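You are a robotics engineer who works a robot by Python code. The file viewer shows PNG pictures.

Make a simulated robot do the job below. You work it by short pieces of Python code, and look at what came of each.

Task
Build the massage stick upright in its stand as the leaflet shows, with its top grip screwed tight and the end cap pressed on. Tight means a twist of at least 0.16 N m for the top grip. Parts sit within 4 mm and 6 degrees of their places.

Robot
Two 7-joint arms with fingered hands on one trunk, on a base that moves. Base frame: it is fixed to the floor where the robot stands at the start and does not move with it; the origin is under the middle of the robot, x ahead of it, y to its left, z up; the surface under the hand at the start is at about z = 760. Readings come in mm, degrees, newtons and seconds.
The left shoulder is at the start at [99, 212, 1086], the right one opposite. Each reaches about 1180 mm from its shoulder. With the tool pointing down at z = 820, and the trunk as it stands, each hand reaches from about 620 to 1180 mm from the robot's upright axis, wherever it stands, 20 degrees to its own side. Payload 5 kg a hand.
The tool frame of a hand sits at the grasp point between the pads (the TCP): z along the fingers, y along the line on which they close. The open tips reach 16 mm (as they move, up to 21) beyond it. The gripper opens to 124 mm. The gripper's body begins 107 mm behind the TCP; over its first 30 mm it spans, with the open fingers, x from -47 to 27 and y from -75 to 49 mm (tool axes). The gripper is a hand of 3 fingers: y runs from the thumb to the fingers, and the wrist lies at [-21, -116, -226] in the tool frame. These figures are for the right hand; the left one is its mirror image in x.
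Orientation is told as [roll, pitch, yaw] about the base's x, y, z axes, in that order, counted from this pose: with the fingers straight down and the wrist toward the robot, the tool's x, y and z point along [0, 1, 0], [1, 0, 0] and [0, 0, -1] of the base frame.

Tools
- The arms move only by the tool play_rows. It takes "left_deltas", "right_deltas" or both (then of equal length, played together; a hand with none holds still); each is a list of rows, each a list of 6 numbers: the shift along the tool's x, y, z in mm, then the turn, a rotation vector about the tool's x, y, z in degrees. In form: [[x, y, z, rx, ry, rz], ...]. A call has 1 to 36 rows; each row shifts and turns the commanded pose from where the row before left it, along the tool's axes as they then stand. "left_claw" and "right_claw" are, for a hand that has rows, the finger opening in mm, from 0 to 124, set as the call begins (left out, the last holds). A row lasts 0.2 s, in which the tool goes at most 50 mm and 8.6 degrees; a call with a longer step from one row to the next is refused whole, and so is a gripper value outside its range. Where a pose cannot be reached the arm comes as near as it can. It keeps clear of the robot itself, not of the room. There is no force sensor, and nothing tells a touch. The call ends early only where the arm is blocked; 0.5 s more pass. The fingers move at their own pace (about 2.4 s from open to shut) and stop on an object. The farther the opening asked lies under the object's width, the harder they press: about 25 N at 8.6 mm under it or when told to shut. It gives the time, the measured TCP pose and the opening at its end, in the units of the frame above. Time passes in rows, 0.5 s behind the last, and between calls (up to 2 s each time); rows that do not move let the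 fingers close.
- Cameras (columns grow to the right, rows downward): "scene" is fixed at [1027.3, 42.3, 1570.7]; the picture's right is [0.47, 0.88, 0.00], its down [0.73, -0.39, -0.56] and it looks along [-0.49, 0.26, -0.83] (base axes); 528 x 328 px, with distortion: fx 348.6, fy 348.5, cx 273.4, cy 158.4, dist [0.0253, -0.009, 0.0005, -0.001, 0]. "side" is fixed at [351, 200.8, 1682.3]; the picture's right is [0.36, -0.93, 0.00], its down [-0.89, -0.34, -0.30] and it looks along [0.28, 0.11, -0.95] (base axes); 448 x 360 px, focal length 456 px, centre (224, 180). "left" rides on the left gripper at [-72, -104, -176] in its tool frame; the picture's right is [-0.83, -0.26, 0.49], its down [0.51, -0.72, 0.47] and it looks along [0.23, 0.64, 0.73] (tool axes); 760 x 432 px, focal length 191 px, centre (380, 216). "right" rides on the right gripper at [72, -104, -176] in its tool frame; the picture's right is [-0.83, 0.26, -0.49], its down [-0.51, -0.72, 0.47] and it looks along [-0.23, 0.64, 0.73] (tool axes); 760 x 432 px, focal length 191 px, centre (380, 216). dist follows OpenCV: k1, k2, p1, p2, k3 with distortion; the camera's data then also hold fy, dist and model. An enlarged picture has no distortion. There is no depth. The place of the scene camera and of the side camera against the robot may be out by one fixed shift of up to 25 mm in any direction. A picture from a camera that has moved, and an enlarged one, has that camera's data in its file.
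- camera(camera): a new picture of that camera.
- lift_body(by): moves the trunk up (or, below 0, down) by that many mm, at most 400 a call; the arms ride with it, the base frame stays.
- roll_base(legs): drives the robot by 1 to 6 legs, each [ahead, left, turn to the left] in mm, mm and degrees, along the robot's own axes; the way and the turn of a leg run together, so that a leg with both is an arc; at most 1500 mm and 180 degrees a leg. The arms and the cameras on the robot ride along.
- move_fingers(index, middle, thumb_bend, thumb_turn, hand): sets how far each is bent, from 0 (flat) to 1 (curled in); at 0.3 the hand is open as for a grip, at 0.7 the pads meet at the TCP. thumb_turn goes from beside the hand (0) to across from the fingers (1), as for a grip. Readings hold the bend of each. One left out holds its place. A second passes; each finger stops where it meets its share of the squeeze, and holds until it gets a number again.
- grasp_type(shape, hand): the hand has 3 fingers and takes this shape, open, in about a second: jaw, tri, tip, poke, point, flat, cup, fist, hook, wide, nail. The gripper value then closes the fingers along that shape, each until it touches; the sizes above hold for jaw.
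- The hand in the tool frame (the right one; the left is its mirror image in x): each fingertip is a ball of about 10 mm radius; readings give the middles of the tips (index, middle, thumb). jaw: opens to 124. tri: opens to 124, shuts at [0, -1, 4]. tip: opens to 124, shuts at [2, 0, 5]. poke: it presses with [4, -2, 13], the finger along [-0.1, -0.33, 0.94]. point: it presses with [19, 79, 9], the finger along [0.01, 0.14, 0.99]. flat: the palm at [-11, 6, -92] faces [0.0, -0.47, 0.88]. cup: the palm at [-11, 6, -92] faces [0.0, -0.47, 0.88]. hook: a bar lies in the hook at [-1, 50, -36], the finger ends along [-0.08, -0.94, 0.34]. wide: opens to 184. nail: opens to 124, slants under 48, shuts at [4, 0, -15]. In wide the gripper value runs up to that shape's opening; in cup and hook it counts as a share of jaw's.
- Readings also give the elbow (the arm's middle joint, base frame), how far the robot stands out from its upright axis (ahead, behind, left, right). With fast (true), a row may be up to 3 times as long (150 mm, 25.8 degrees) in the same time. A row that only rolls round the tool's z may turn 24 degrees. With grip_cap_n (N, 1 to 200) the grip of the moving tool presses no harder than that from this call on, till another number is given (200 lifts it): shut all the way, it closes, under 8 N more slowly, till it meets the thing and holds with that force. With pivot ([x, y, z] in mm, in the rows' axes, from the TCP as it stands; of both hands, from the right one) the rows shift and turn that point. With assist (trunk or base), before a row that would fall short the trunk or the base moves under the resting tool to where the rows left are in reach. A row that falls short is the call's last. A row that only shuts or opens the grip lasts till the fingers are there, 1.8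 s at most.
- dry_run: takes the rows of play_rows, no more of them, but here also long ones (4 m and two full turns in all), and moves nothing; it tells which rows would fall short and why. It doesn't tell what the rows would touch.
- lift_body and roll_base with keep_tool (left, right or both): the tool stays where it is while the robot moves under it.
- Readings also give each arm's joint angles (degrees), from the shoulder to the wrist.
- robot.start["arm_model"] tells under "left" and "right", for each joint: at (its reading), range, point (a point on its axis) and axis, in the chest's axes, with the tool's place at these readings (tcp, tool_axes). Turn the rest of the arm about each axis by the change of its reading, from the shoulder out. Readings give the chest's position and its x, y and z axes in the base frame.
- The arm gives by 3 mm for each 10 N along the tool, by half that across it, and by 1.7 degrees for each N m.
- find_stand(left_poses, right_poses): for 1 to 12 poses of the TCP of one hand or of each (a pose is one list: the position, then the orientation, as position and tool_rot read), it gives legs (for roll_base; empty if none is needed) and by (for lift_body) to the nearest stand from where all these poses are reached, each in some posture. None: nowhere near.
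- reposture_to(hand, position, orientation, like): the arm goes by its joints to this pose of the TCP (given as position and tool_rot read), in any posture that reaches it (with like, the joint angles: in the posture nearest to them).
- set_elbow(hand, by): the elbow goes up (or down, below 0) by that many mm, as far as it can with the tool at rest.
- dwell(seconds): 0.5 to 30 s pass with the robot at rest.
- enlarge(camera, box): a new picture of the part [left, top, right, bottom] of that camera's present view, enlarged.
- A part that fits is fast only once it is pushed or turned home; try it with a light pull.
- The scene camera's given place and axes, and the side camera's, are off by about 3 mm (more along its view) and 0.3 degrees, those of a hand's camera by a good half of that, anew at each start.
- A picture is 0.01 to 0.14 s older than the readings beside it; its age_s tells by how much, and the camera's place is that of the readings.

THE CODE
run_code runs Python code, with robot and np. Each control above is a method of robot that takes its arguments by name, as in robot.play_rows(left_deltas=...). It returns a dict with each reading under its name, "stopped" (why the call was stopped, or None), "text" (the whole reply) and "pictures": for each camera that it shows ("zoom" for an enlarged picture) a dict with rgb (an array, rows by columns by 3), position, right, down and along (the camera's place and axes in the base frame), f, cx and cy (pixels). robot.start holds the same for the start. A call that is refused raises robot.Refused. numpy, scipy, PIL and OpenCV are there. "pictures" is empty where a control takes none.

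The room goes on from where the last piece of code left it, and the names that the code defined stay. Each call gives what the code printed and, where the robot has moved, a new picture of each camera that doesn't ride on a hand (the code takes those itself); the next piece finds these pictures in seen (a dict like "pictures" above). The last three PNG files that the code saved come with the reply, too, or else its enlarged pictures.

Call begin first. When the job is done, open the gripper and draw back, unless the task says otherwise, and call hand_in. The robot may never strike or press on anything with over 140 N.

Request:
begin()

```text
The code runs in /workdir/runs/start0.
time_s: 0.0
left_position: [546.6, 546.0, 1022.7]
left_tool_rot: [0.1, 0.0, 0.0]
left_width: 123.5
left_shape: jaw
left_bend: [0.3, 0.3, 0.3, 0.97]
left_fingertips: [[-8.9, 70.4, 4.0], [16.9, 71.2, 4.8], [-0.2, -72.2, 1.6]]
left_joint angles: [30.3, 72.0, 43.4, 121.6, 78.4, -96.1, 18.6]
left_elbow: [111.2, 673.5, 959.8]
right_position: [682.8, 25.8, 1092.9]
right_tool_rot: [0.0, 0.0, 0.0]
right_width: 123.5
right_shape: jaw
right_bend: [0.3, 0.3, 0.3, 0.97]
right_fingertips: [[8.8, 71.2, 4.3], [-16.1, 72.0, 4.8], [0.6, -71.8, 1.8]]
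right_joint angles: [129.4, 26.3, -63.1, 113.7, -114.8, 110.0, -104.2]
right_elbow: [539.8, -397.8, 1128.0]
trunk travel left (down, up): [-275.0, 288.0]
robot x, y, heading: [-0.7, -0.2, 0.0]
stands out: [777.0, 297.0, 758.0, 482.0]
chest position: [83.0, -0.7, 1097.6]
chest axes: [[0.8074, 0.0, -0.59], [0.0, 1.0, 0.0], [0.59, 0.0, 0.8074]]
at 0 s; pictures: scene, side
```

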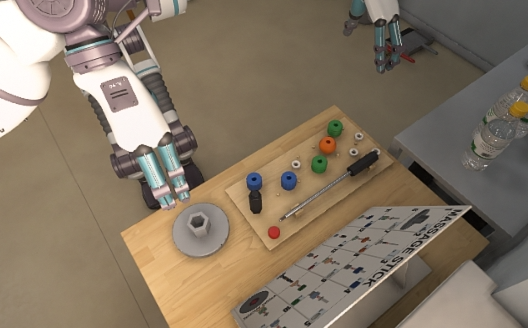

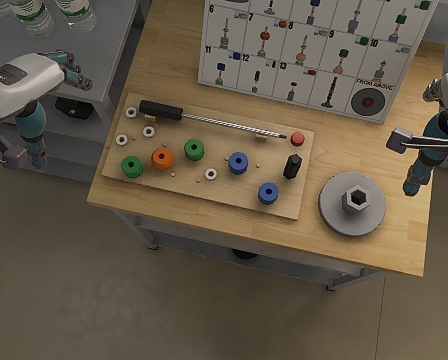

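```python
from PIL import Image
import cv2, json
def save(p,name,scale=1):
    im=Image.fromarray(p['rgb'] if isinstance(p,dict) else p)
    if scale!=1: im=im.resize((int(im.width*scale),int(im.height*scale)),Image.LANCZOS)
    im.save(name)
r=robot.enlarge(camera='side',box=[190,0,448,130]); p=r['pictures']['zoom']; print(p['rgb'].shape, {k:v for k,v in p.items() if k!='rgb'}); save(p,'a.png')
r=robot.camera(camera='left'); save(r['pictures']['left'],'l.png',1.5)
r=robot.camera(camera='right'); save(r['pictures']['right'],'r.png',1.5)
print(robot.start.keys()); print(robot.start['arm_model'])
```

```text
(360, 448, 3) {'position': array([ 351. ,  200.8, 1682.3]), 'right': array([ 0.3612, -0.9325,  0.    ]), 'down': array([-0.889 , -0.3444, -0.3018]), 'along': array([ 0.2815,  0.109 , -0.9534]), 'f': 791.7, 'cx': 59.0, 'cy': 312.6, 'age_s': 0.108}
dict_keys(['stopped', 'text', 'time_s', 'left_position', 'left_tool_rot', 'left_width', 'left_shape', 'left_bend', 'left_fingertips', 'left_joint angles', 'left_elbow', 'right_position', 'right_tool_rot', 'right_width', 'right_shape', 'right_bend', 'right_fingertips', 'right_joint angles', 'right_elbow', 'trunk travel left (down, up)', 'robot x, y, heading', 'stands out', 'chest position', 'chest axes', 'pictures', 'arm_model'])
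{'left': {'at': [30.31, 71.96, 43.43, 121.63, 78.35, -96.12, 18.62], 'range': [[-66.0, 170.0], [-23.0, 147.0], [-147.0, 147.0], [2.0, 144.0], [-164.0, 164.0], [-115.0, 115.0], [-172.0, 172.0]], 'point': [[20.0, 127.9, 0.0], [20.0, 211.7, 0.0], [42.4, 348.2, -38.4], [105.4, 674.3, -94.4], [139.9, 662.5, 46.7], [191.3, 567.2, 326.8], [243.9, 567.2, 310.9]], 'axis': [[0.0, -1.0, 0.0], [0.8633, 0.0, 0.5047], [-0.1563, -0.9509, 0.2673], [0.942, -0.2248, -0.2492], [-0.171, 0.3174, -0.9328], [-0.0926, -0.9477, -0.3055], [-0.9571, 0.0002, 0.2897]], 'slides': [False, False, False, False, False, False, False], 'tcp': [417.8, 545.8, 213.1], 'tool_axes': [[0.0002, 1.0, -0.0001], [0.8074, -0.0001, 0.59], [0.59, -0.0002, -0.8074]]}, 'right': {'at': [129.39, 26.33, -63.15, 113.74, -114.79, 110.05, -104.24], 'range': [[-66.0, 170.0], [-23.0, 147.0], [-147.0, 147.0], [2.0, 144.0], [-164.0, 164.0], [-115.0, 115.0], [-172.0, 172.0]], 'point': [[20.0, -128.0, 0.0], [20.0, -211.7, 0.0], [119.4, -275.4, 81.6], [352.0, -395.2, 293.7], [338.1, -269.6, 366.3], [259.7, 3.9, 462.5], [312.3, 3.9, 446.6]], 'axis': [[0.0, -1.0, 0.0], [0.6346, 0.0, -0.7728], [0.6926, -0.4435, 0.5688], [-0.721, -0.4049, 0.5623], [-0.2614, 0.9105, 0.3204], [-0.2802, 0.2461, -0.9279], [0.9573, 0.0, -0.2891]], 'slides': [False, False, False, False, False, False, False], 'tcp': [486.3, 25.2, 348.9], 'tool_axes': [[0.0, 1.0, 0.0001], [0.807, 0.0, 0.5906], [0.5906, 0.0001, -0.807]]}}
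at 0 s; pictures: a.png, l.png, r.png
```

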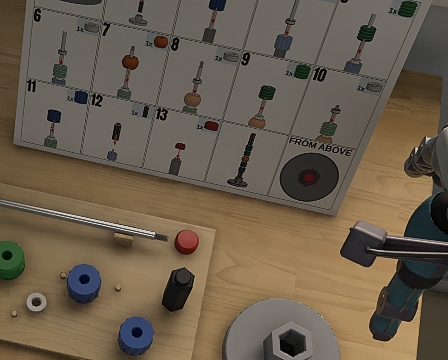

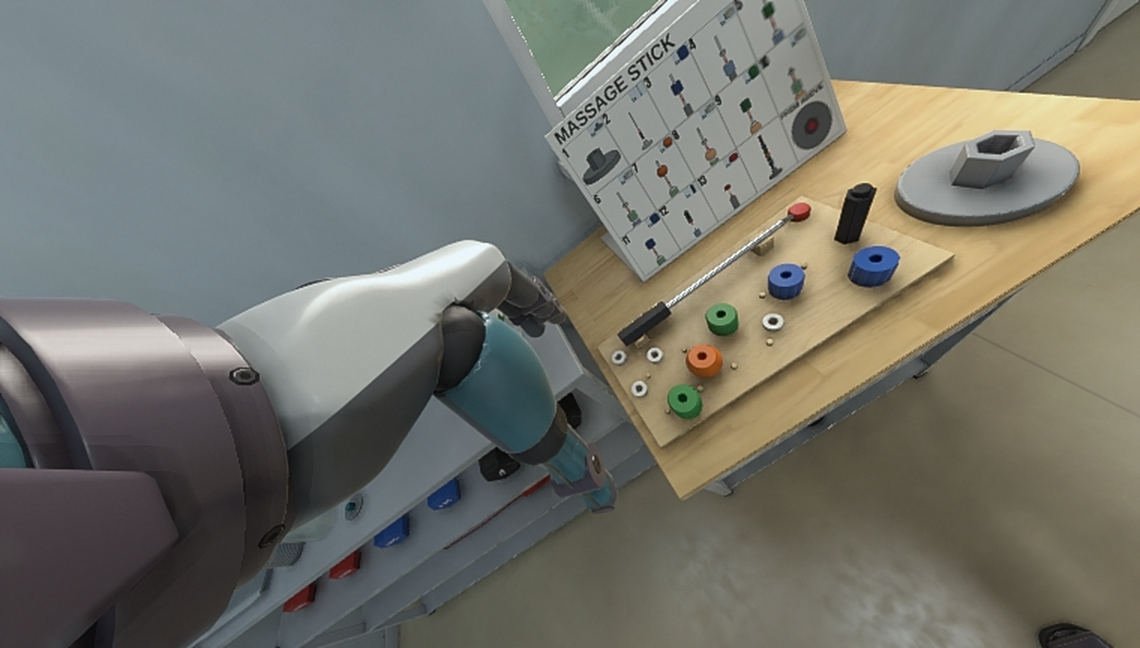

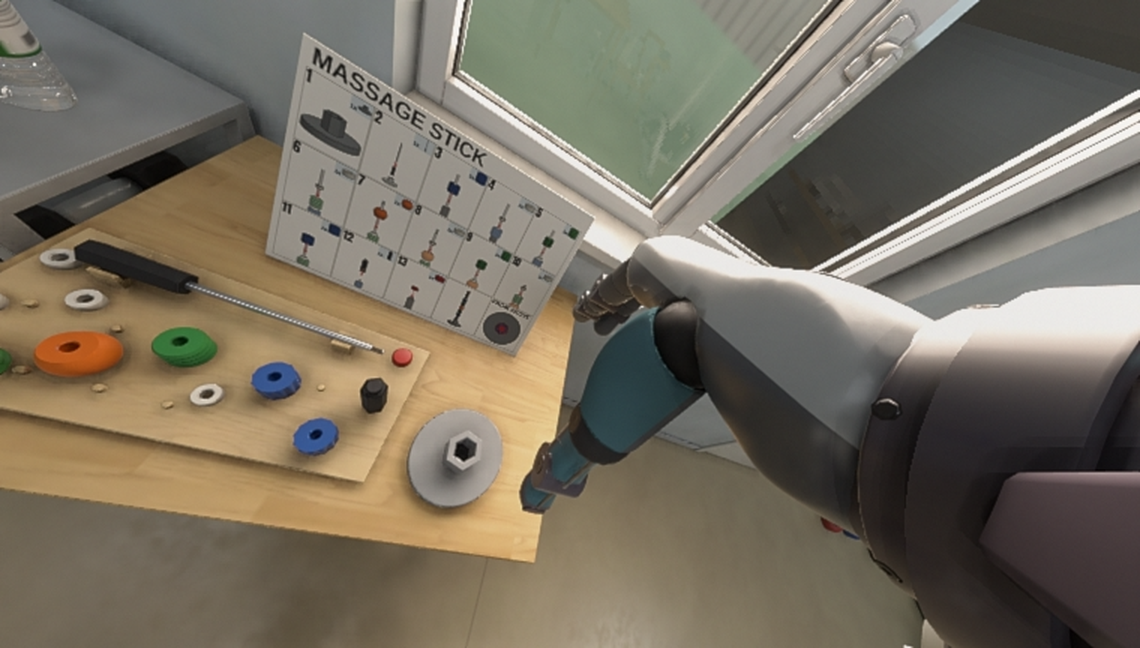

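```python
def zoom(cam,box,name=None,scale=1):
    r=robot.enlarge(camera=cam,box=box); p=r['pictures']['zoom']
    if name: save(p,name,scale)
    return p
p=zoom('right',[175,15,295,135],'a.png',1.5); print(p['rgb'].shape)
p=zoom('right',[270,90,400,200],'b.png',1.5)
p=zoom('right',[175,110,345,240],'c.png',1.5)
```

```text
(432, 760, 3)
at 0 s; pictures: a.png, b.png, c.png
```

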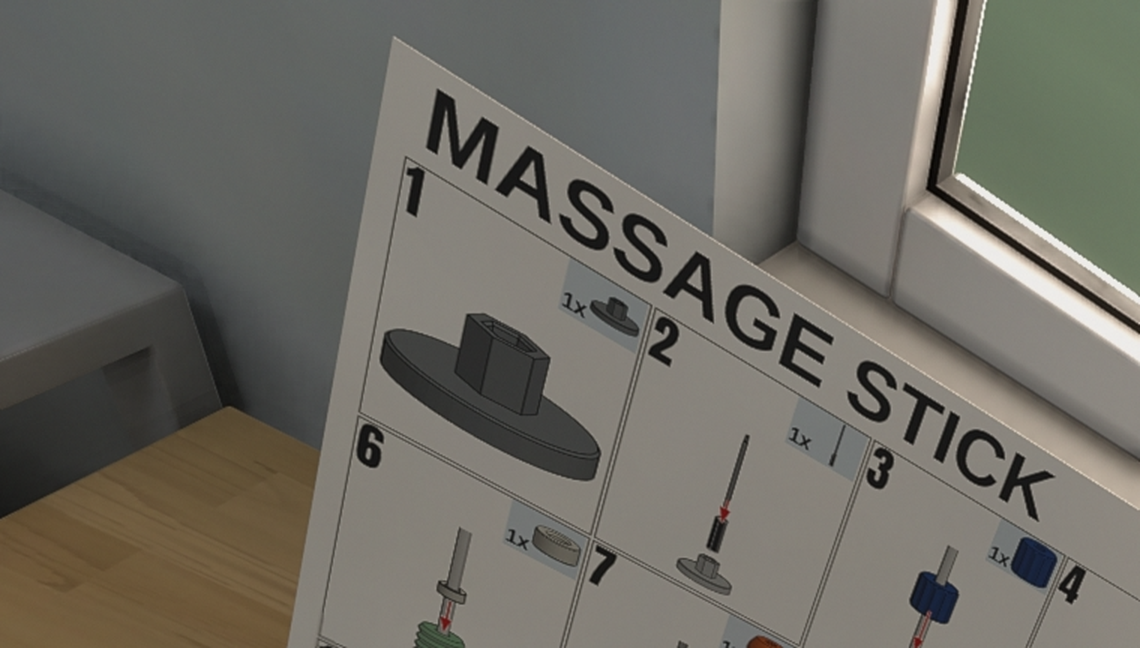

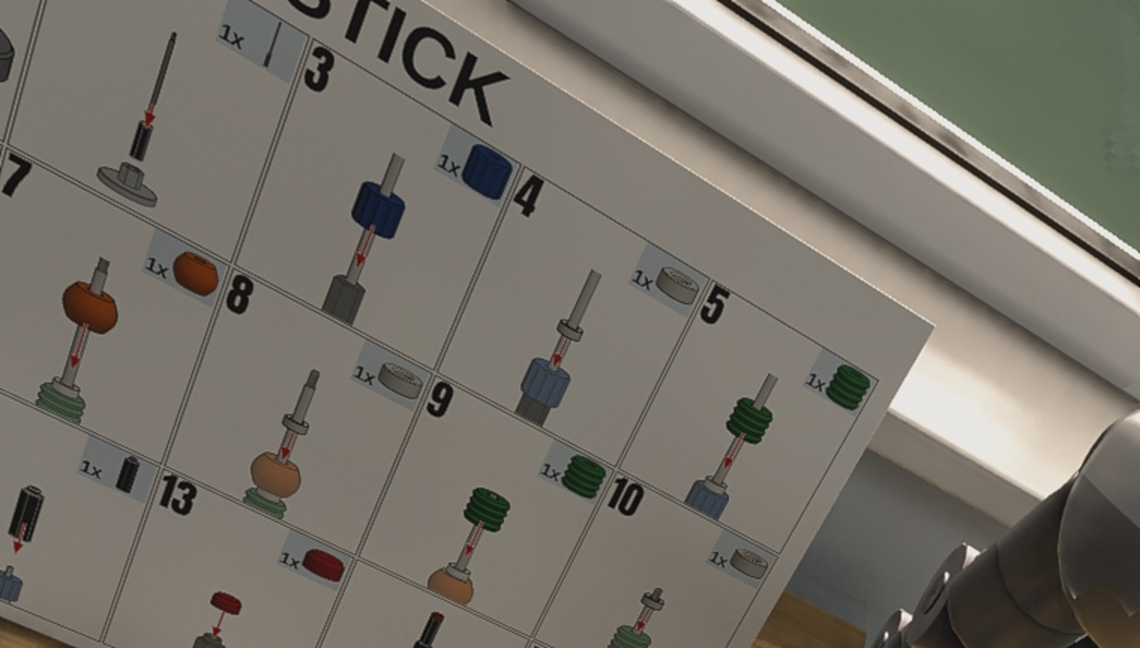

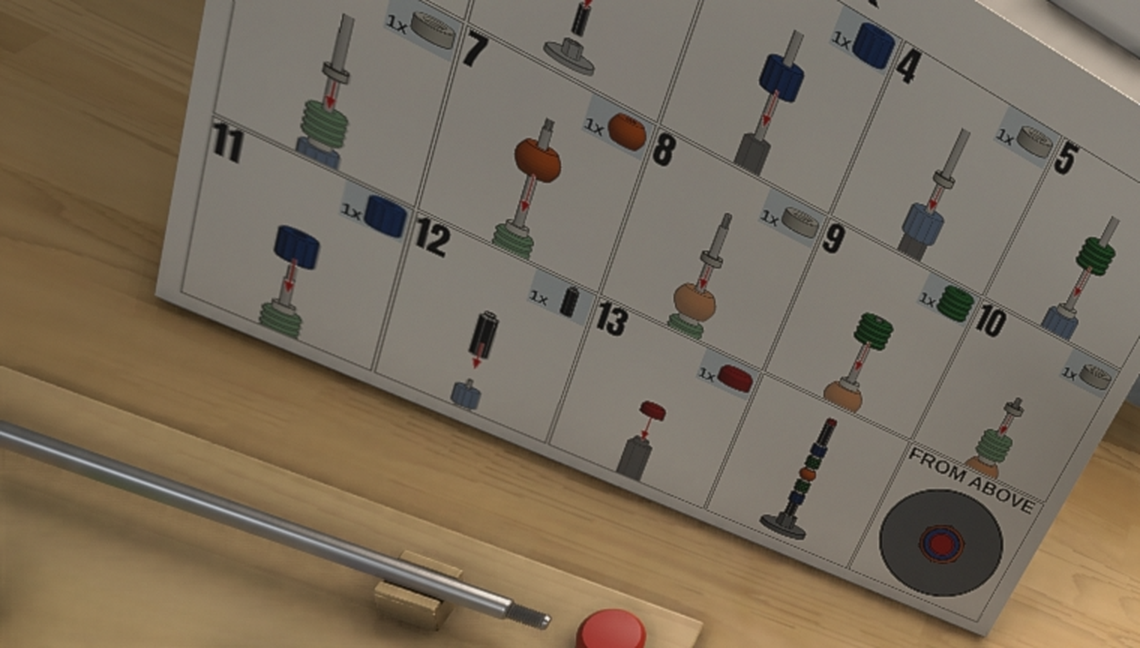

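```python
Z={}
Z['s1']=zoom('side',[100,85,212,195],'a.png',2)
Z['s2']=zoom('side',[200,115,312,215],'b.png',2)
Z['s3']=zoom('side',[285,150,397,240],'c.png',2)
```

```text
at 0 s; pictures: a.png, b.png, c.png
```

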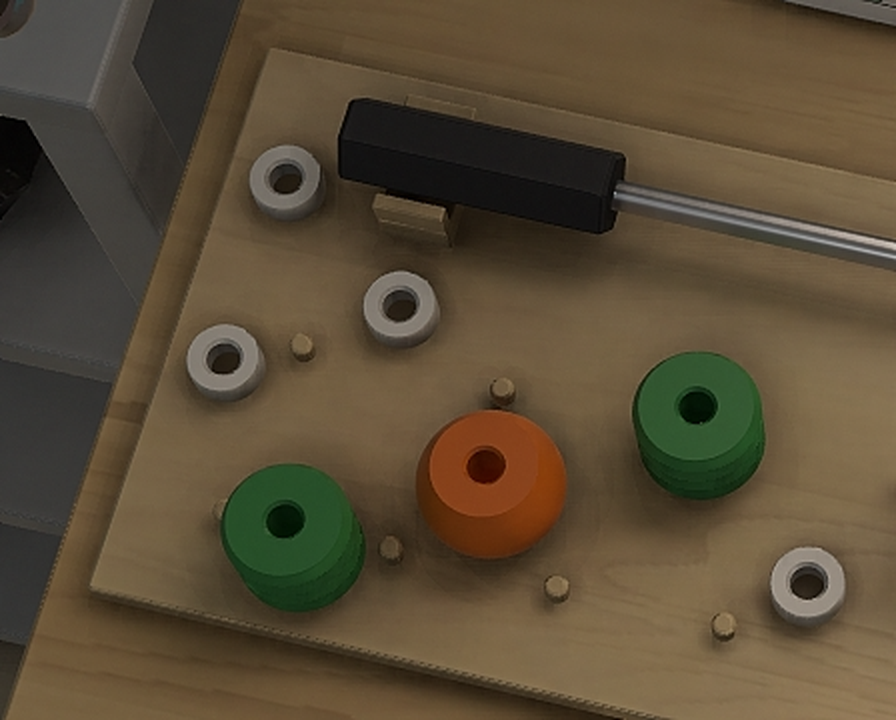

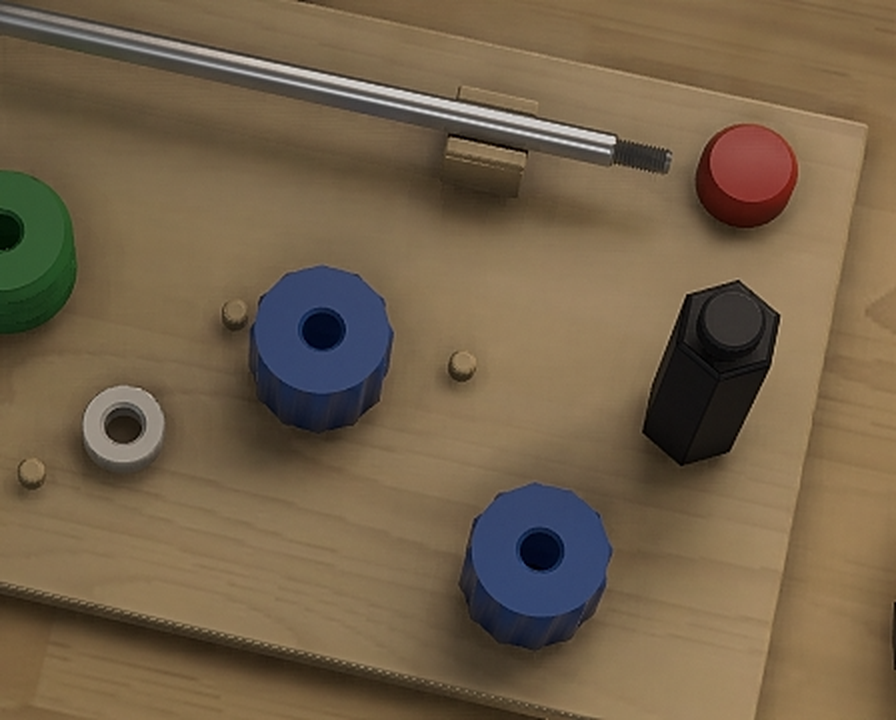

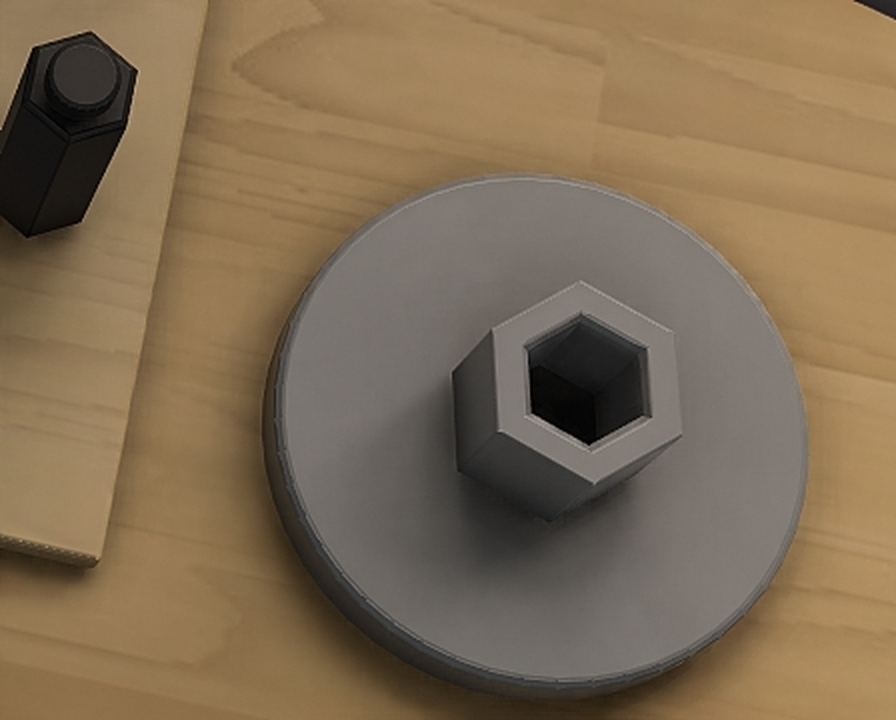

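```python
Z['c1']=zoom('scene',[280,110,400,190],'a.png',2)
Z['c2']=zoom('scene',[215,160,335,250],'b.png',2)
Z['c3']=zoom('scene',[155,190,265,265],'c.png',2)
for k in Z: print(k,Z[k]['rgb'].shape,{a:b for a,b in Z[k].items() if a!='rgb'})
```

```text
s1 (360, 448, 3) {'position': array([ 351. ,  200.8, 1682.3]), 'right': array([ 0.3612, -0.9325,  0.    ]), 'down': array([-0.889 , -0.3444, -0.3018]), 'along': array([ 0.2815,  0.109 , -0.9534]), 'f': 1492.1, 'cx': 446.5, 'cy': 310.9, 'age_s': 0.108}
s2 (360, 448, 3) {'position': array([ 351. ,  200.8, 1682.3]), 'right': array([ 0.3612, -0.9325,  0.    ]), 'down': array([-0.889 , -0.3444, -0.3018]), 'along': array([ 0.2815,  0.109 , -0.9534]), 'f': 1641.3, 'cx': 108.8, 'cy': 234.0, 'age_s': 0.108}
s3 (360, 448, 3) {'position': array([ 351. ,  200.8, 1682.3]), 'right': array([ 0.3612, -0.9325,  0.    ]), 'down': array([-0.889 , -0.3444, -0.3018]), 'along': array([ 0.2815,  0.109 , -0.9534]), 'f': 1823.7, 'cx': -244.0, 'cy': 120.0, 'age_s': 0.108}
c1 (328, 528, 3) {'position': array([1027.3,   42.3, 1570.7]), 'right': array([0.4714, 0.8819, 0.    ]), 'down': array([ 0.7336, -0.3921, -0.555 ]), 'along': array([-0.4895,  0.2616, -0.8318]), 'f': 1431.2, 'cx': -8.9, 'cy': 198.7, 'age_s': 0.105}
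c2 (328, 528, 3) {'position': array([1027.3,   42.3, 1570.7]), 'right': array([0.4714, 0.8819, 0.    ]), 'down': array([ 0.7336, -0.3921, -0.555 ]), 'along': array([-0.4895,  0.2616, -0.8318]), 'f': 1273.7, 'cx': 257.9, 'cy': -5.9, 'age_s': 0.105}
c3 (328, 528, 3) {'position': array([1027.3,   42.3, 1570.7]), 'right': array([0.4714, 0.8819, 0.    ]), 'down': array([ 0.7336, -0.3921, -0.555 ]), 'along': array([-0.4895,  0.2616, -0.8318]), 'f': 1529.6, 'cx': 540.9, 'cy': -138.2, 'age_s': 0.105}
at 0 s; pictures: a.png, b.png, c.png
```

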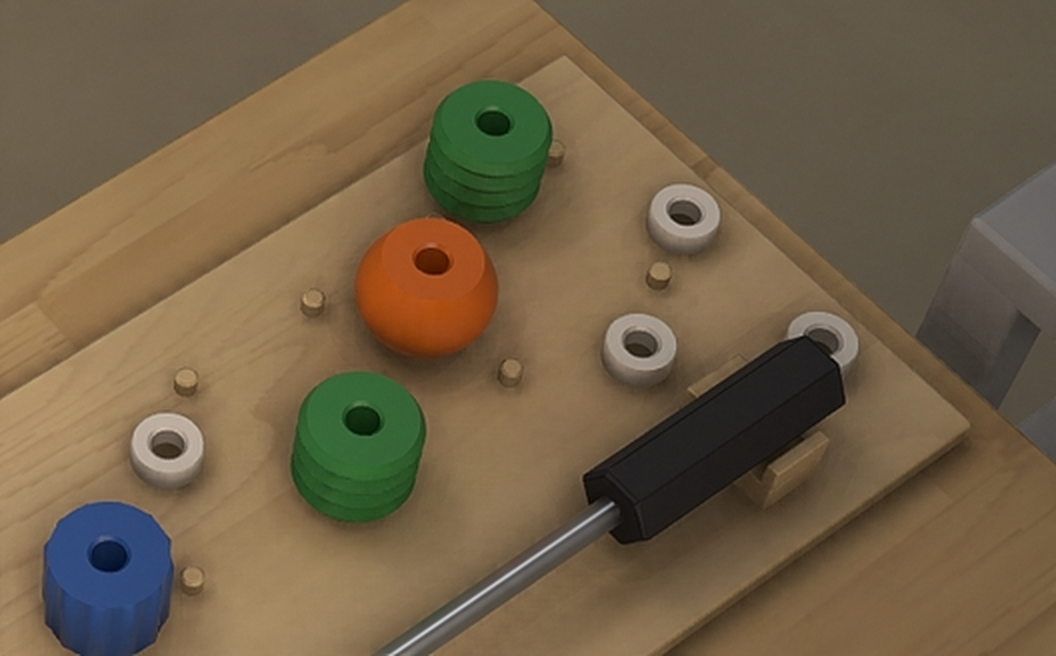

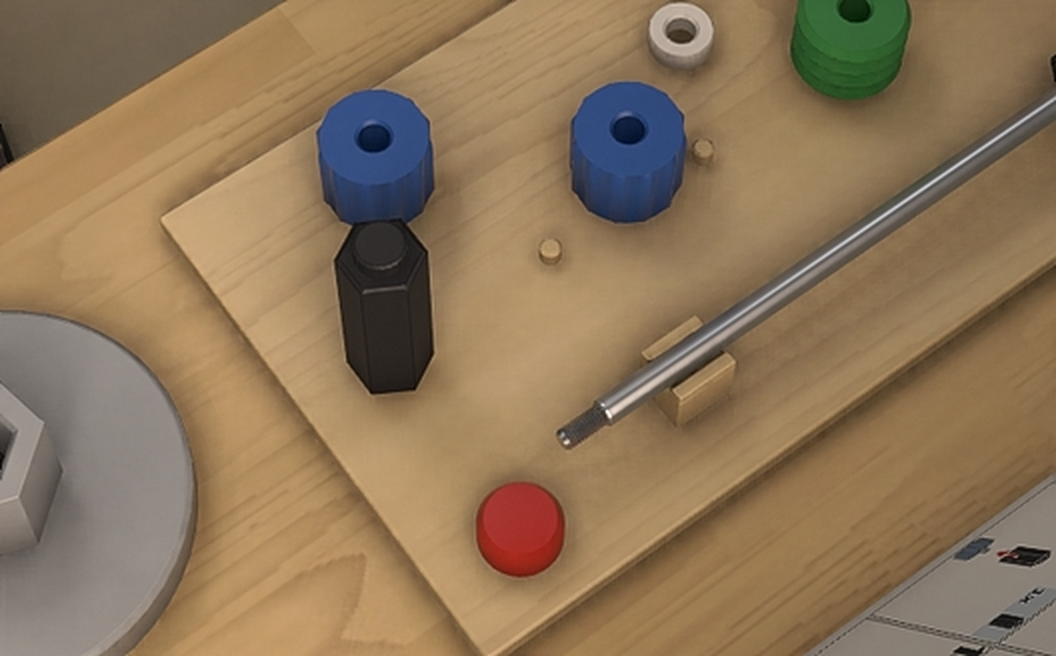

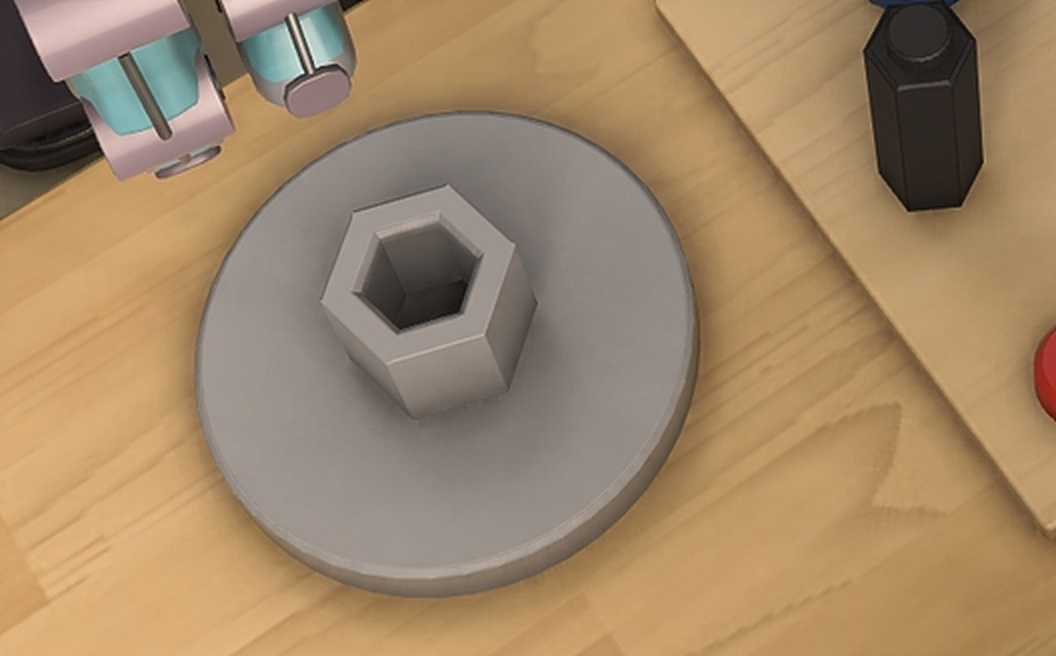

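```python
np.set_printoptions(precision=2,suppress=True,linewidth=150)
def ray(p,u,v,s=1):
    # u,v in a picture shown at scale s
    u=(u+0.5)/s-0.5 if False else u/s; v=v/s
    d=np.array(p['along'])+np.array(p['right'])*(u-p['cx'])/p['f']+np.array(p['down'])*(v-p['cy'])/p['f']
    return np.array(p['position'],float),d/np.linalg.norm(d)
def tri(rays):
    A=np.zeros((3,3));b=np.zeros(3)
    for o,d in rays:
        M=np.eye(3)-np.outer(d,d);A+=M;b+=M@o
    x=np.linalg.solve(A,b)
    return x,[round(float(np.linalg.norm((np.eye(3)-np.outer(d,d))@(x-o))),2) for o,d in rays]
def onz(r,z):
    o,d=r; return o+d*(z-o[2])/d[2]
def proj(p,X,s=1):
    q=np.array(X,float)-p['position']; z=q@p['along']
    return np.array([p['cx']+p['f']*(q@p['right'])/z,p['cy']+p['f']*(q@p['down'])/z])*s
pts={
'greenA':[('s1',285,519),('c1',493,122)],
'orange':[('s1',486,465),('c1',432,260)],
'greenB':[('s1',698,405),('c1',362,419)],
'sp1':[('s1',224,357),('c1',684,212)],
'sp2':[('s1',400,304),('c1',639,343)],
'sp3':[('s1',286,177),('c1',823,341)],
'sp4':[('s1',808,581),('c1',167,444)],
'blueA':[('s2',322,329),('c2',628,128)],
'blueB':[('s2',540,550),('c2',373,137)],
'grip':[('s2',732,319),('c2',380,243)],
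'cap':[('s2',751,163),('c2',520,522)],
'rodtip':[('s2',669,161),('c2',564,439)],
'rodsh':[('s2',613,150),('c2',603,411)],
'rodbase':[('s1',617,197),('c1',613,511)],
'tray1':[('s1',272,48),('c1',969,425)],
'tray2':[('s1',91,586),('c1',565,56)],
'tray3':[('s2',867,124),('c2',487,655)],
'tray4':[('s3',98,557),('c2',161,217)],
'h1':[('s3',580,281),('c3',485,337)],
'h2':[('s3',673,331),('c3',387,364)],
'h3':[('s3',682,435),('c3',321,301)],
'h4':[('s3',594,484),('c3',353,212)],
'h5':[('s3',498,432),('c3',448,184)],
'h6':[('s3',493,329),('c3',515,245)],
}
PF={}
for k,v in pts.items():
    x,e=tri([ray(Z[a],u,w,2) for a,u,w in v]); PF[k]=x; print(k,x,e)
Z['r1']=zoom('right',[140,225,350,345],'a.png',1.5)
Z['l1']=zoom('left',[520,70,730,200],'b.png',1.5)
Z['l2']=zoom('left',[390,170,570,300],'c.png',1.5)
```

```text
greenA [568.6  483.75 820.44] [1.14, 1.14]
orange [607.24 433.83 820.06] [0.83, 0.83]
greenB [649.13 380.38 820.3 ] [0.84, 0.84]
sp1 [617.57 532.82 796.86] [1.07, 1.07]
sp2 [654.83 487.83 796.64] [1.1, 1.1]
sp3 [682.71 541.33 796.64] [0.69, 0.69]
sp4 [615.35 330.91 795.77] [0.91, 0.91]
blueA [654.07 286.17 819.36] [0.82, 0.82]
blueB [615.73 207.88 818.53] [0.87, 0.87]
grip [678.42 181.6  868.9 ] [0.61, 0.61]
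cap [754.6  190.19 798.58] [0.58, 0.58]
rodtip [740.96 212.93 811.44] [0.09, 0.09]
rodsh [738.37 228.87 811.36] [0.25, 0.25]
rodbase [709.8  434.65 810.25] [0.12, 0.12]
tray1 [727.88 569.22 786.97] [0.8, 0.8]
tray2 [534.69 542.96 786.61] [0.84, 0.84]
tray3 [784.39 162.2  786.64] [0.34, 0.34]
tray4 [591.19 135.3  784.56] [0.68, 0.68]
h1 [686.65  51.13 830.95] [0.26, 0.26]
h2 [682.17  26.54 831.9 ] [0.44, 0.44]
h3 [657.88  17.55 831.69] [0.29, 0.29]
h4 [638.42  33.83 831.99] [0.45, 0.45]
h5 [642.54  58.84 831.75] [0.5, 0.5]
h6 [666.97  67.57 831.73] [0.25, 0.25]
at 0 s; pictures: a.png, b.png, c.png
```

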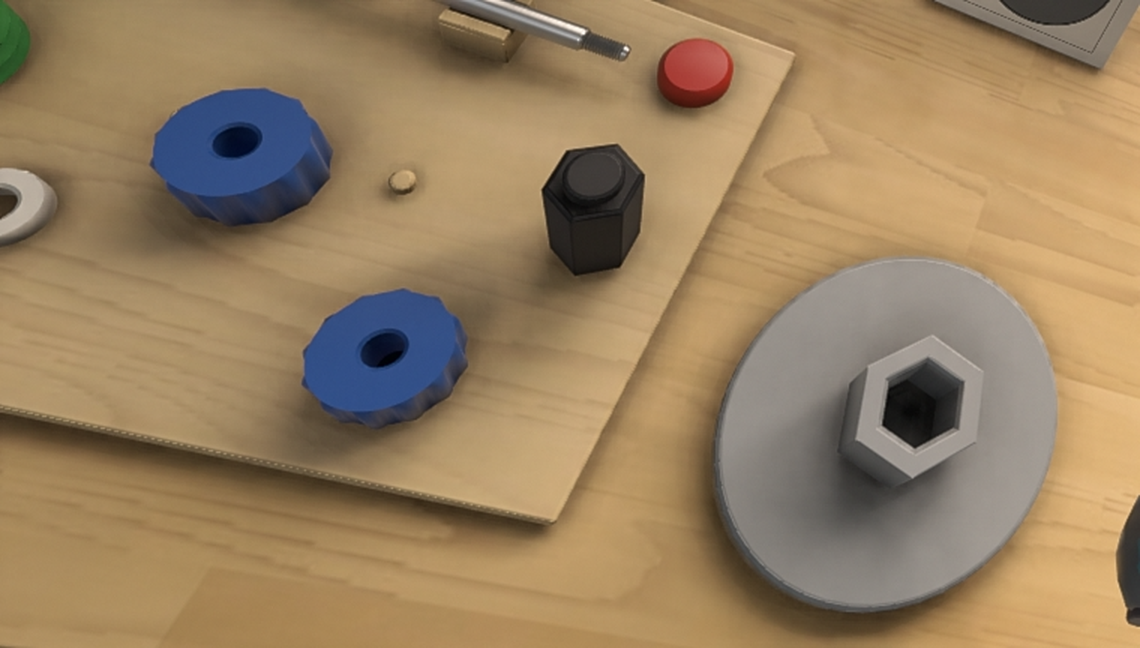

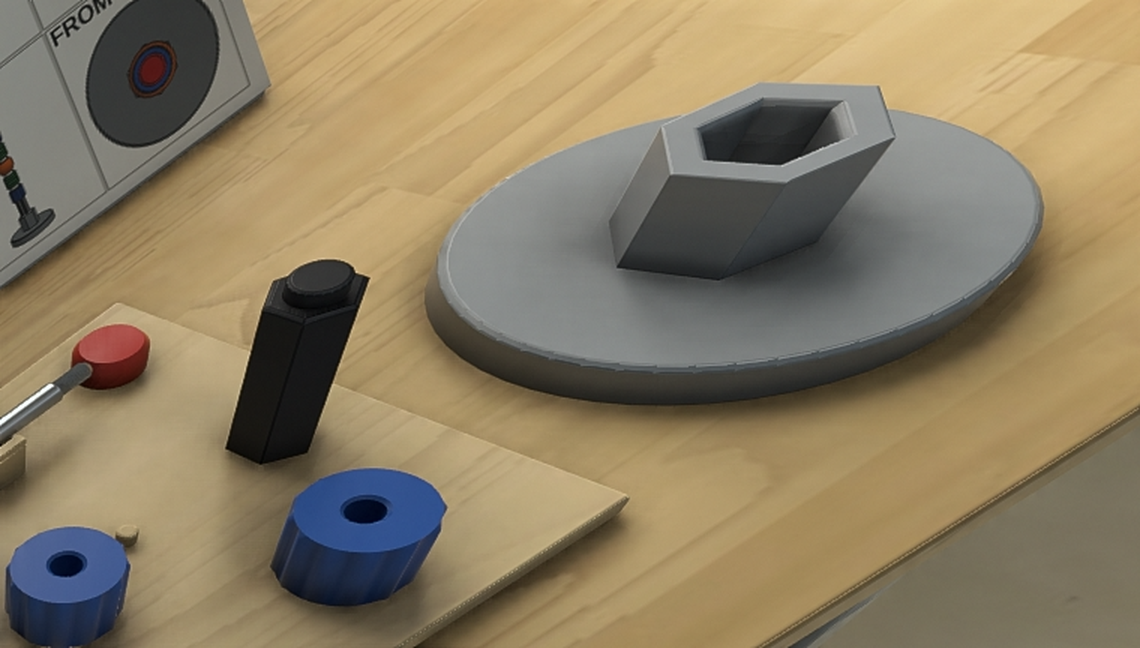

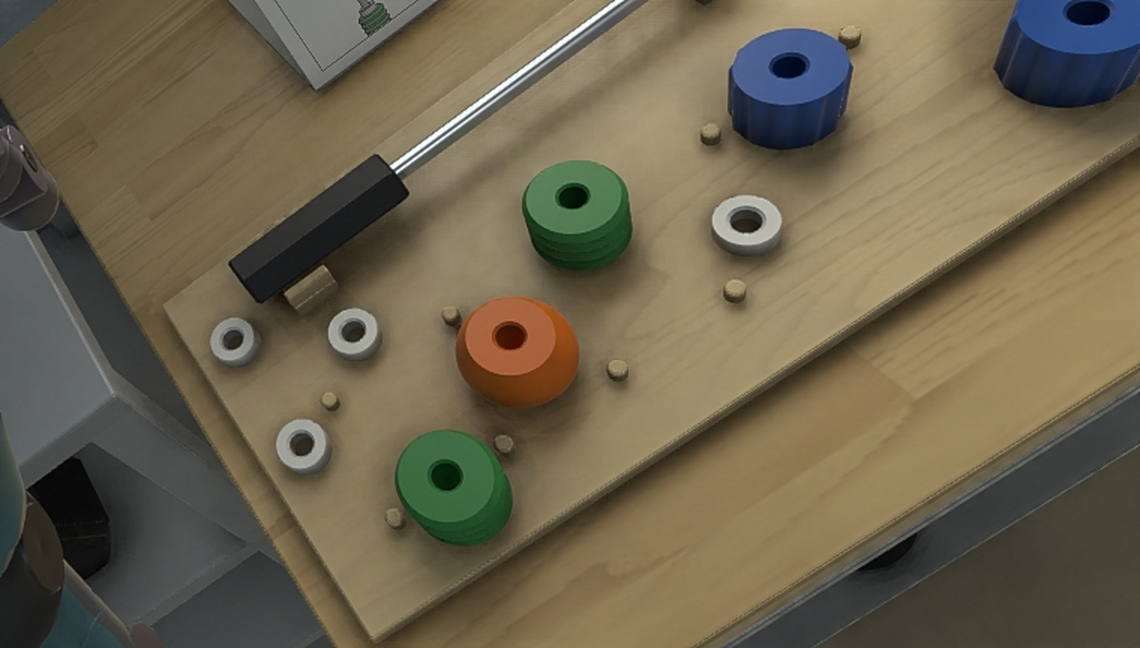

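```python
pts2={
'blueA':[('r1',237,139),('l1',66,564)],
'blueB':[('r1',384,348),('l1',365,509)],
'grip':[('r1',594,173),('l1',321,277)],
'cap':[('r1',697,64),('l1',113,343)],
'rodtip':[('r1',626,52),('l1',86,371)],
'tray3':[('r1',794,54),('l1',118,303)],
'tray4':[('r1',553,520),('l1',627,496)],
'h1':[('r1',933,336),('l1',662,125)],
'h2':[('r1',983,370),('l1',759,83)],
'h3':[('r1',976,441),('l1',879,86)],
'h4':[('r1',912,478),('l1',894,138)],
'h5':[('r1',859,440),('l1',783,182)],
'h6':[('r1',867,369),('l1',670,175)],
}
PH={}
for k,v in pts2.items():
    x,e=tri([ray(Z[a],u,w,1.5) for a,u,w in v]); PH[k]=x; print(k,x,e,x-PF[k])
for k in ['r1','l1']: print({a:b for a,b in Z[k].items() if a!='rgb'})
```

```text
blueA [662.87 285.42 801.24] [0.84, 0.84] [  8.8   -0.75 -18.12]
blueB [624.01 205.45 801.01] [1.2, 1.2] [  8.28  -2.43 -17.53]
grip [687.4  178.72 851.92] [0.63, 0.63] [  8.98  -2.88 -16.98]
cap [764.09 187.78 781.85] [0.55, 0.55] [  9.49  -2.41 -16.73]
rodtip [751.22 210.97 791.26] [0.2, 0.2] [ 10.26  -1.96 -20.18]
tray3 [795.64 159.45 766.22] [0.95, 0.95] [ 11.26  -2.75 -20.42]
tray4 [598.86 131.43 765.94] [1.36, 1.36] [  7.67  -3.87 -18.62]
h1 [696.07  45.27 814.13] [1.41, 1.41] [  9.42  -5.86 -16.82]
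h2 [691.67  20.61 814.41] [0.82, 0.82] [  9.5   -5.93 -17.48]
h3 [667.21  11.12 814.11] [1.0, 1.0] [  9.33  -6.43 -17.58]
h4 [647.35  27.83 813.92] [1.32, 1.32] [  8.93  -6.   -18.08]
h5 [652.5   52.32 813.22] [1.76, 1.76] [  9.96  -6.52 -18.54]
h6 [675.67  62.46 814.  ] [1.9, 1.9] [  8.7   -5.12 -17.74]
{'position': array([ 577.4,   97.3, 1268.6]), 'right': array([ 0.26, -0.83,  0.49]), 'down': array([-0.72, -0.51, -0.47]), 'along': array([ 0.64, -0.23, -0.73]), 'f': 688.5, 'cx': 866.0, 'cy': -32.4, 'age_s': 0.094}
{'position': array([ 441.3,  472.7, 1199.6]), 'right': array([-0.26, -0.83, -0.49]), 'down': array([-0.72,  0.51, -0.47]), 'along': array([ 0.64,  0.23, -0.73]), 'f': 635.5, 'cx': -434.2, 'cy': 485.2, 'age_s': 0.092}
at 0 s; pictures: none, as the robot has not moved
```

```python
from scipy.spatial.transform import Rotation as Rot, Slerp
R0=np.array([[0,1,0],[1,0,0],[0,0,-1.]]).T
def rpy2R(r): return Rot.from_euler('xyz',r,degrees=True).as_matrix()@R0
def R2rpy(R): return Rot.from_matrix(R@R0.T).as_euler('xyz',degrees=True)
def Rz(a): return Rot.from_euler('z',a,degrees=True).as_matrix()
def Rx(a): return Rot.from_euler('x',a,degrees=True).as_matrix()
def Ry(a): return Rot.from_euler('y',a,degrees=True).as_matrix()
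S=dict(robot.start)
def upd(r):
    for k,v in r.items():
        if k!='pictures': S[k]=v
    if r.get('stopped'): print('STOPPED:',r['stopped'])
    return r
def pose(h): return np.array(S[h+'_position'],float),rpy2R(S[h+'_tool_rot'])
def mkrows(p0,Ra,p1,Rb,mm=30,deg=6,n=None):
    p0=np.array(p0,float);p1=np.array(p1,float)
    rv=Rot.from_matrix(Ra.T@Rb).as_rotvec(degrees=True)
    if n is None: n=max(1,int(np.ceil(max(np.linalg.norm(p1-p0)/mm,np.linalg.norm(rv)/deg))))
    rows=[];R=Ra.copy();dR=Rot.from_rotvec(rv/n,degrees=True).as_matrix()
    for i in range(n):
        rows.append([float(x) for x in np.r_[R.T@(p1-p0)/n,rv/n]]);R=R@dR
    return rows
def show(h):
    print(h,'p',S[h+'_position'],'rot',S[h+'_tool_rot'],'w',S[h+'_width'],'q',S[h+'_joint angles'],'elb',S[h+'_elbow'])
SH=np.array([9.2,-3.5,-18.0])
P={k:v+SH for k,v in PF.items()}
print(Z['r1']['right'].tolist())
r=robot.dry_run(left_deltas=[[0,0,100,0,0,0]]); print(r['text'])
Z['l3']=zoom('left',[405,190,465,240],'a.png',1.3)
Z['s4']=zoom('side',[125,85,200,145],'b.png',2)
Z['c4']=zoom('scene',[330,135,400,190],'c.png',2)
```

```text
[0.2628, -0.8304, 0.4914]
every row is in reach
left fingertips at the last pose, as now bent (base frame): [[617.0, 537.0, 920.0], [617.0, 562.0, 919.0], [474.0, 546.0, 922.0]]
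at 0 s; pictures: scene, side, a.png, b.png, c.png
```

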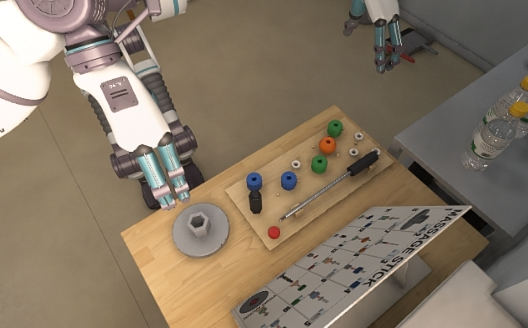

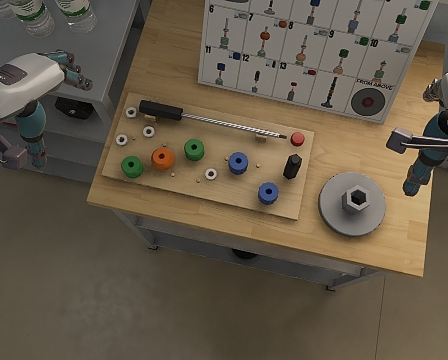

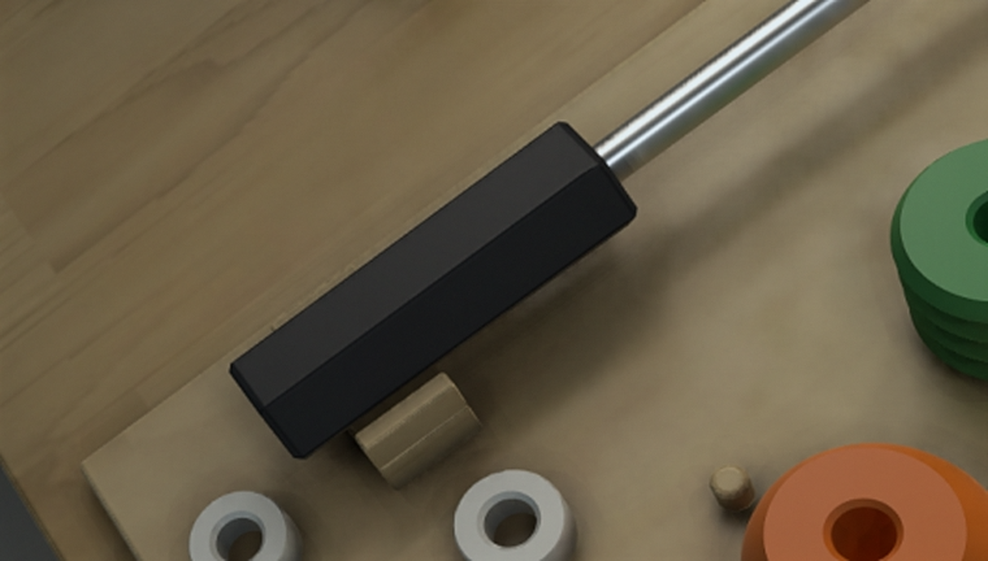

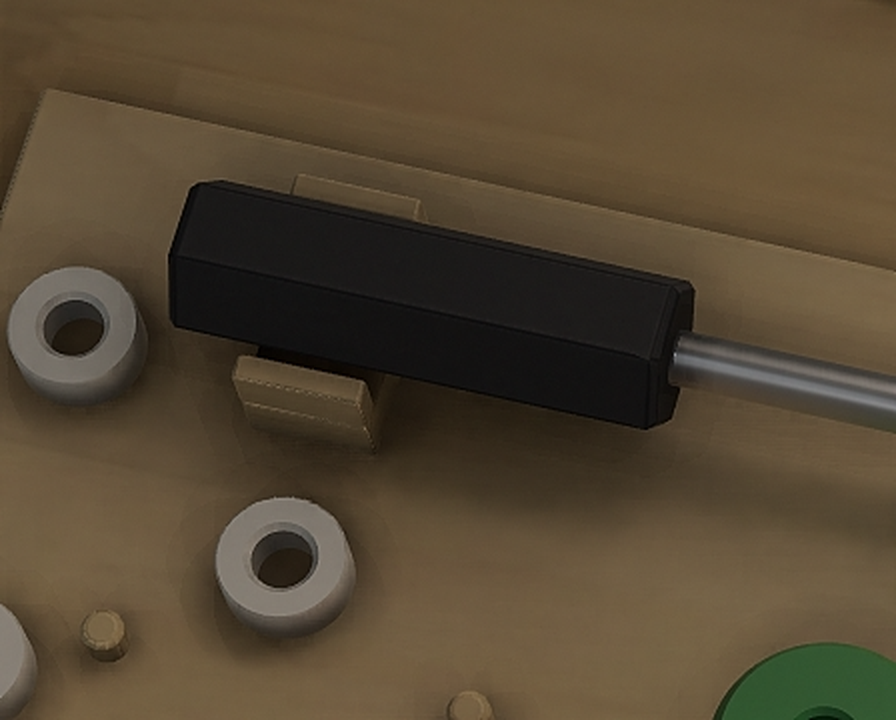

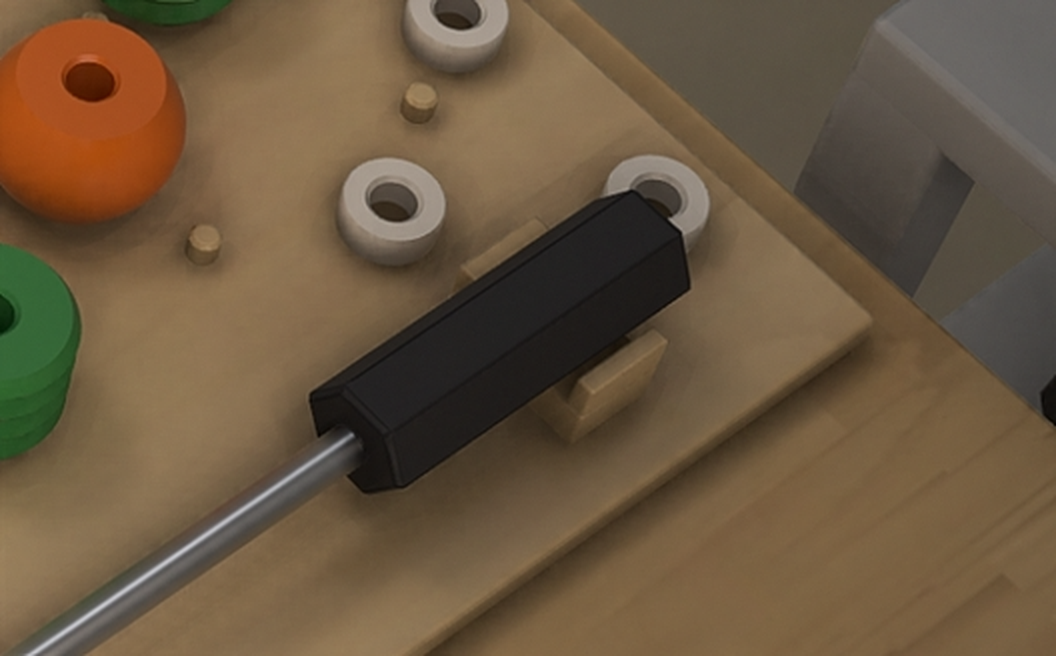

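```python
R_=robot.camera(camera='right')['pictures']['right']; L_=robot.camera(camera='left')['pictures']['left']
for n,a,b in [('TL',(304,33),(545,135)),('BL',(266,254),(645,279)),('BR',(514,354),(846,128))]:
    print(n,tri([ray(R_,*a,1.5),ray(L_,*b,1.5)]))
r=upd(robot.play_rows(left_deltas=[[0]*6],left_claw=26)); print(r['text'])
p=zoom('side',[0,30,120,170],'a.png',2)
p=zoom('scene',[335,0,435,85],'b.png',2)
p=zoom('left',[300,160,460,320],'c.png',1.5)
```

```text
TL (array([ 964.57,  458.91, 1026.2 ]), [0.75, 0.75])
BL (array([814.63, 437.1 , 770.66]), [1.6, 1.6])
BR (array([870.26,  28.66, 770.38]), [0.79, 0.79])
time_s: 2.6
left_position: [546.6, 546.0, 1022.7]
left_tool_rot: [0.1, 0.0, 0.0]
left_width: 24.9
left_shape: jaw
left_bend: [0.62, 0.62, 0.62, 1.0]
left_fingertips: [[-8.2, 22.2, 5.7], [15.2, 21.8, 4.6], [-0.5, -23.7, 3.2]]
left_joint angles: [30.3, 72.0, 43.4, 121.6, 78.4, -96.1, 18.6]
left_elbow: [111.2, 673.5, 959.8]
right_position: [682.8, 25.8, 1092.9]
right_tool_rot: [0.0, 0.0, 0.0]
right_width: 123.7
right_shape: jaw
right_bend: [0.3, 0.3, 0.3, 0.97]
right_fingertips: [[8.8, 71.2, 4.3], [-16.1, 72.0, 4.8], [0.6, -71.8, 1.8]]
right_joint angles: [129.4, 26.3, -63.1, 113.7, -114.8, 110.0, -104.2]
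right_elbow: [539.8, -397.8, 1128.0]
left joints allow a turn about the tool's z of: [190.0, -170.0]
trunk travel left (down, up): [-275.0, 288.0]
robot x, y, heading: [-0.7, -0.2, 0.0]
stands out: [777.0, 297.0, 758.0, 482.0]
chest position: [83.0, -0.7, 1097.6]
chest axes: [[0.8074, 0.0, -0.59], [0.0, 1.0, 0.0], [0.59, 0.0, 0.8074]]
at 3 s; pictures: scene, side, a.png, b.png, c.png
```

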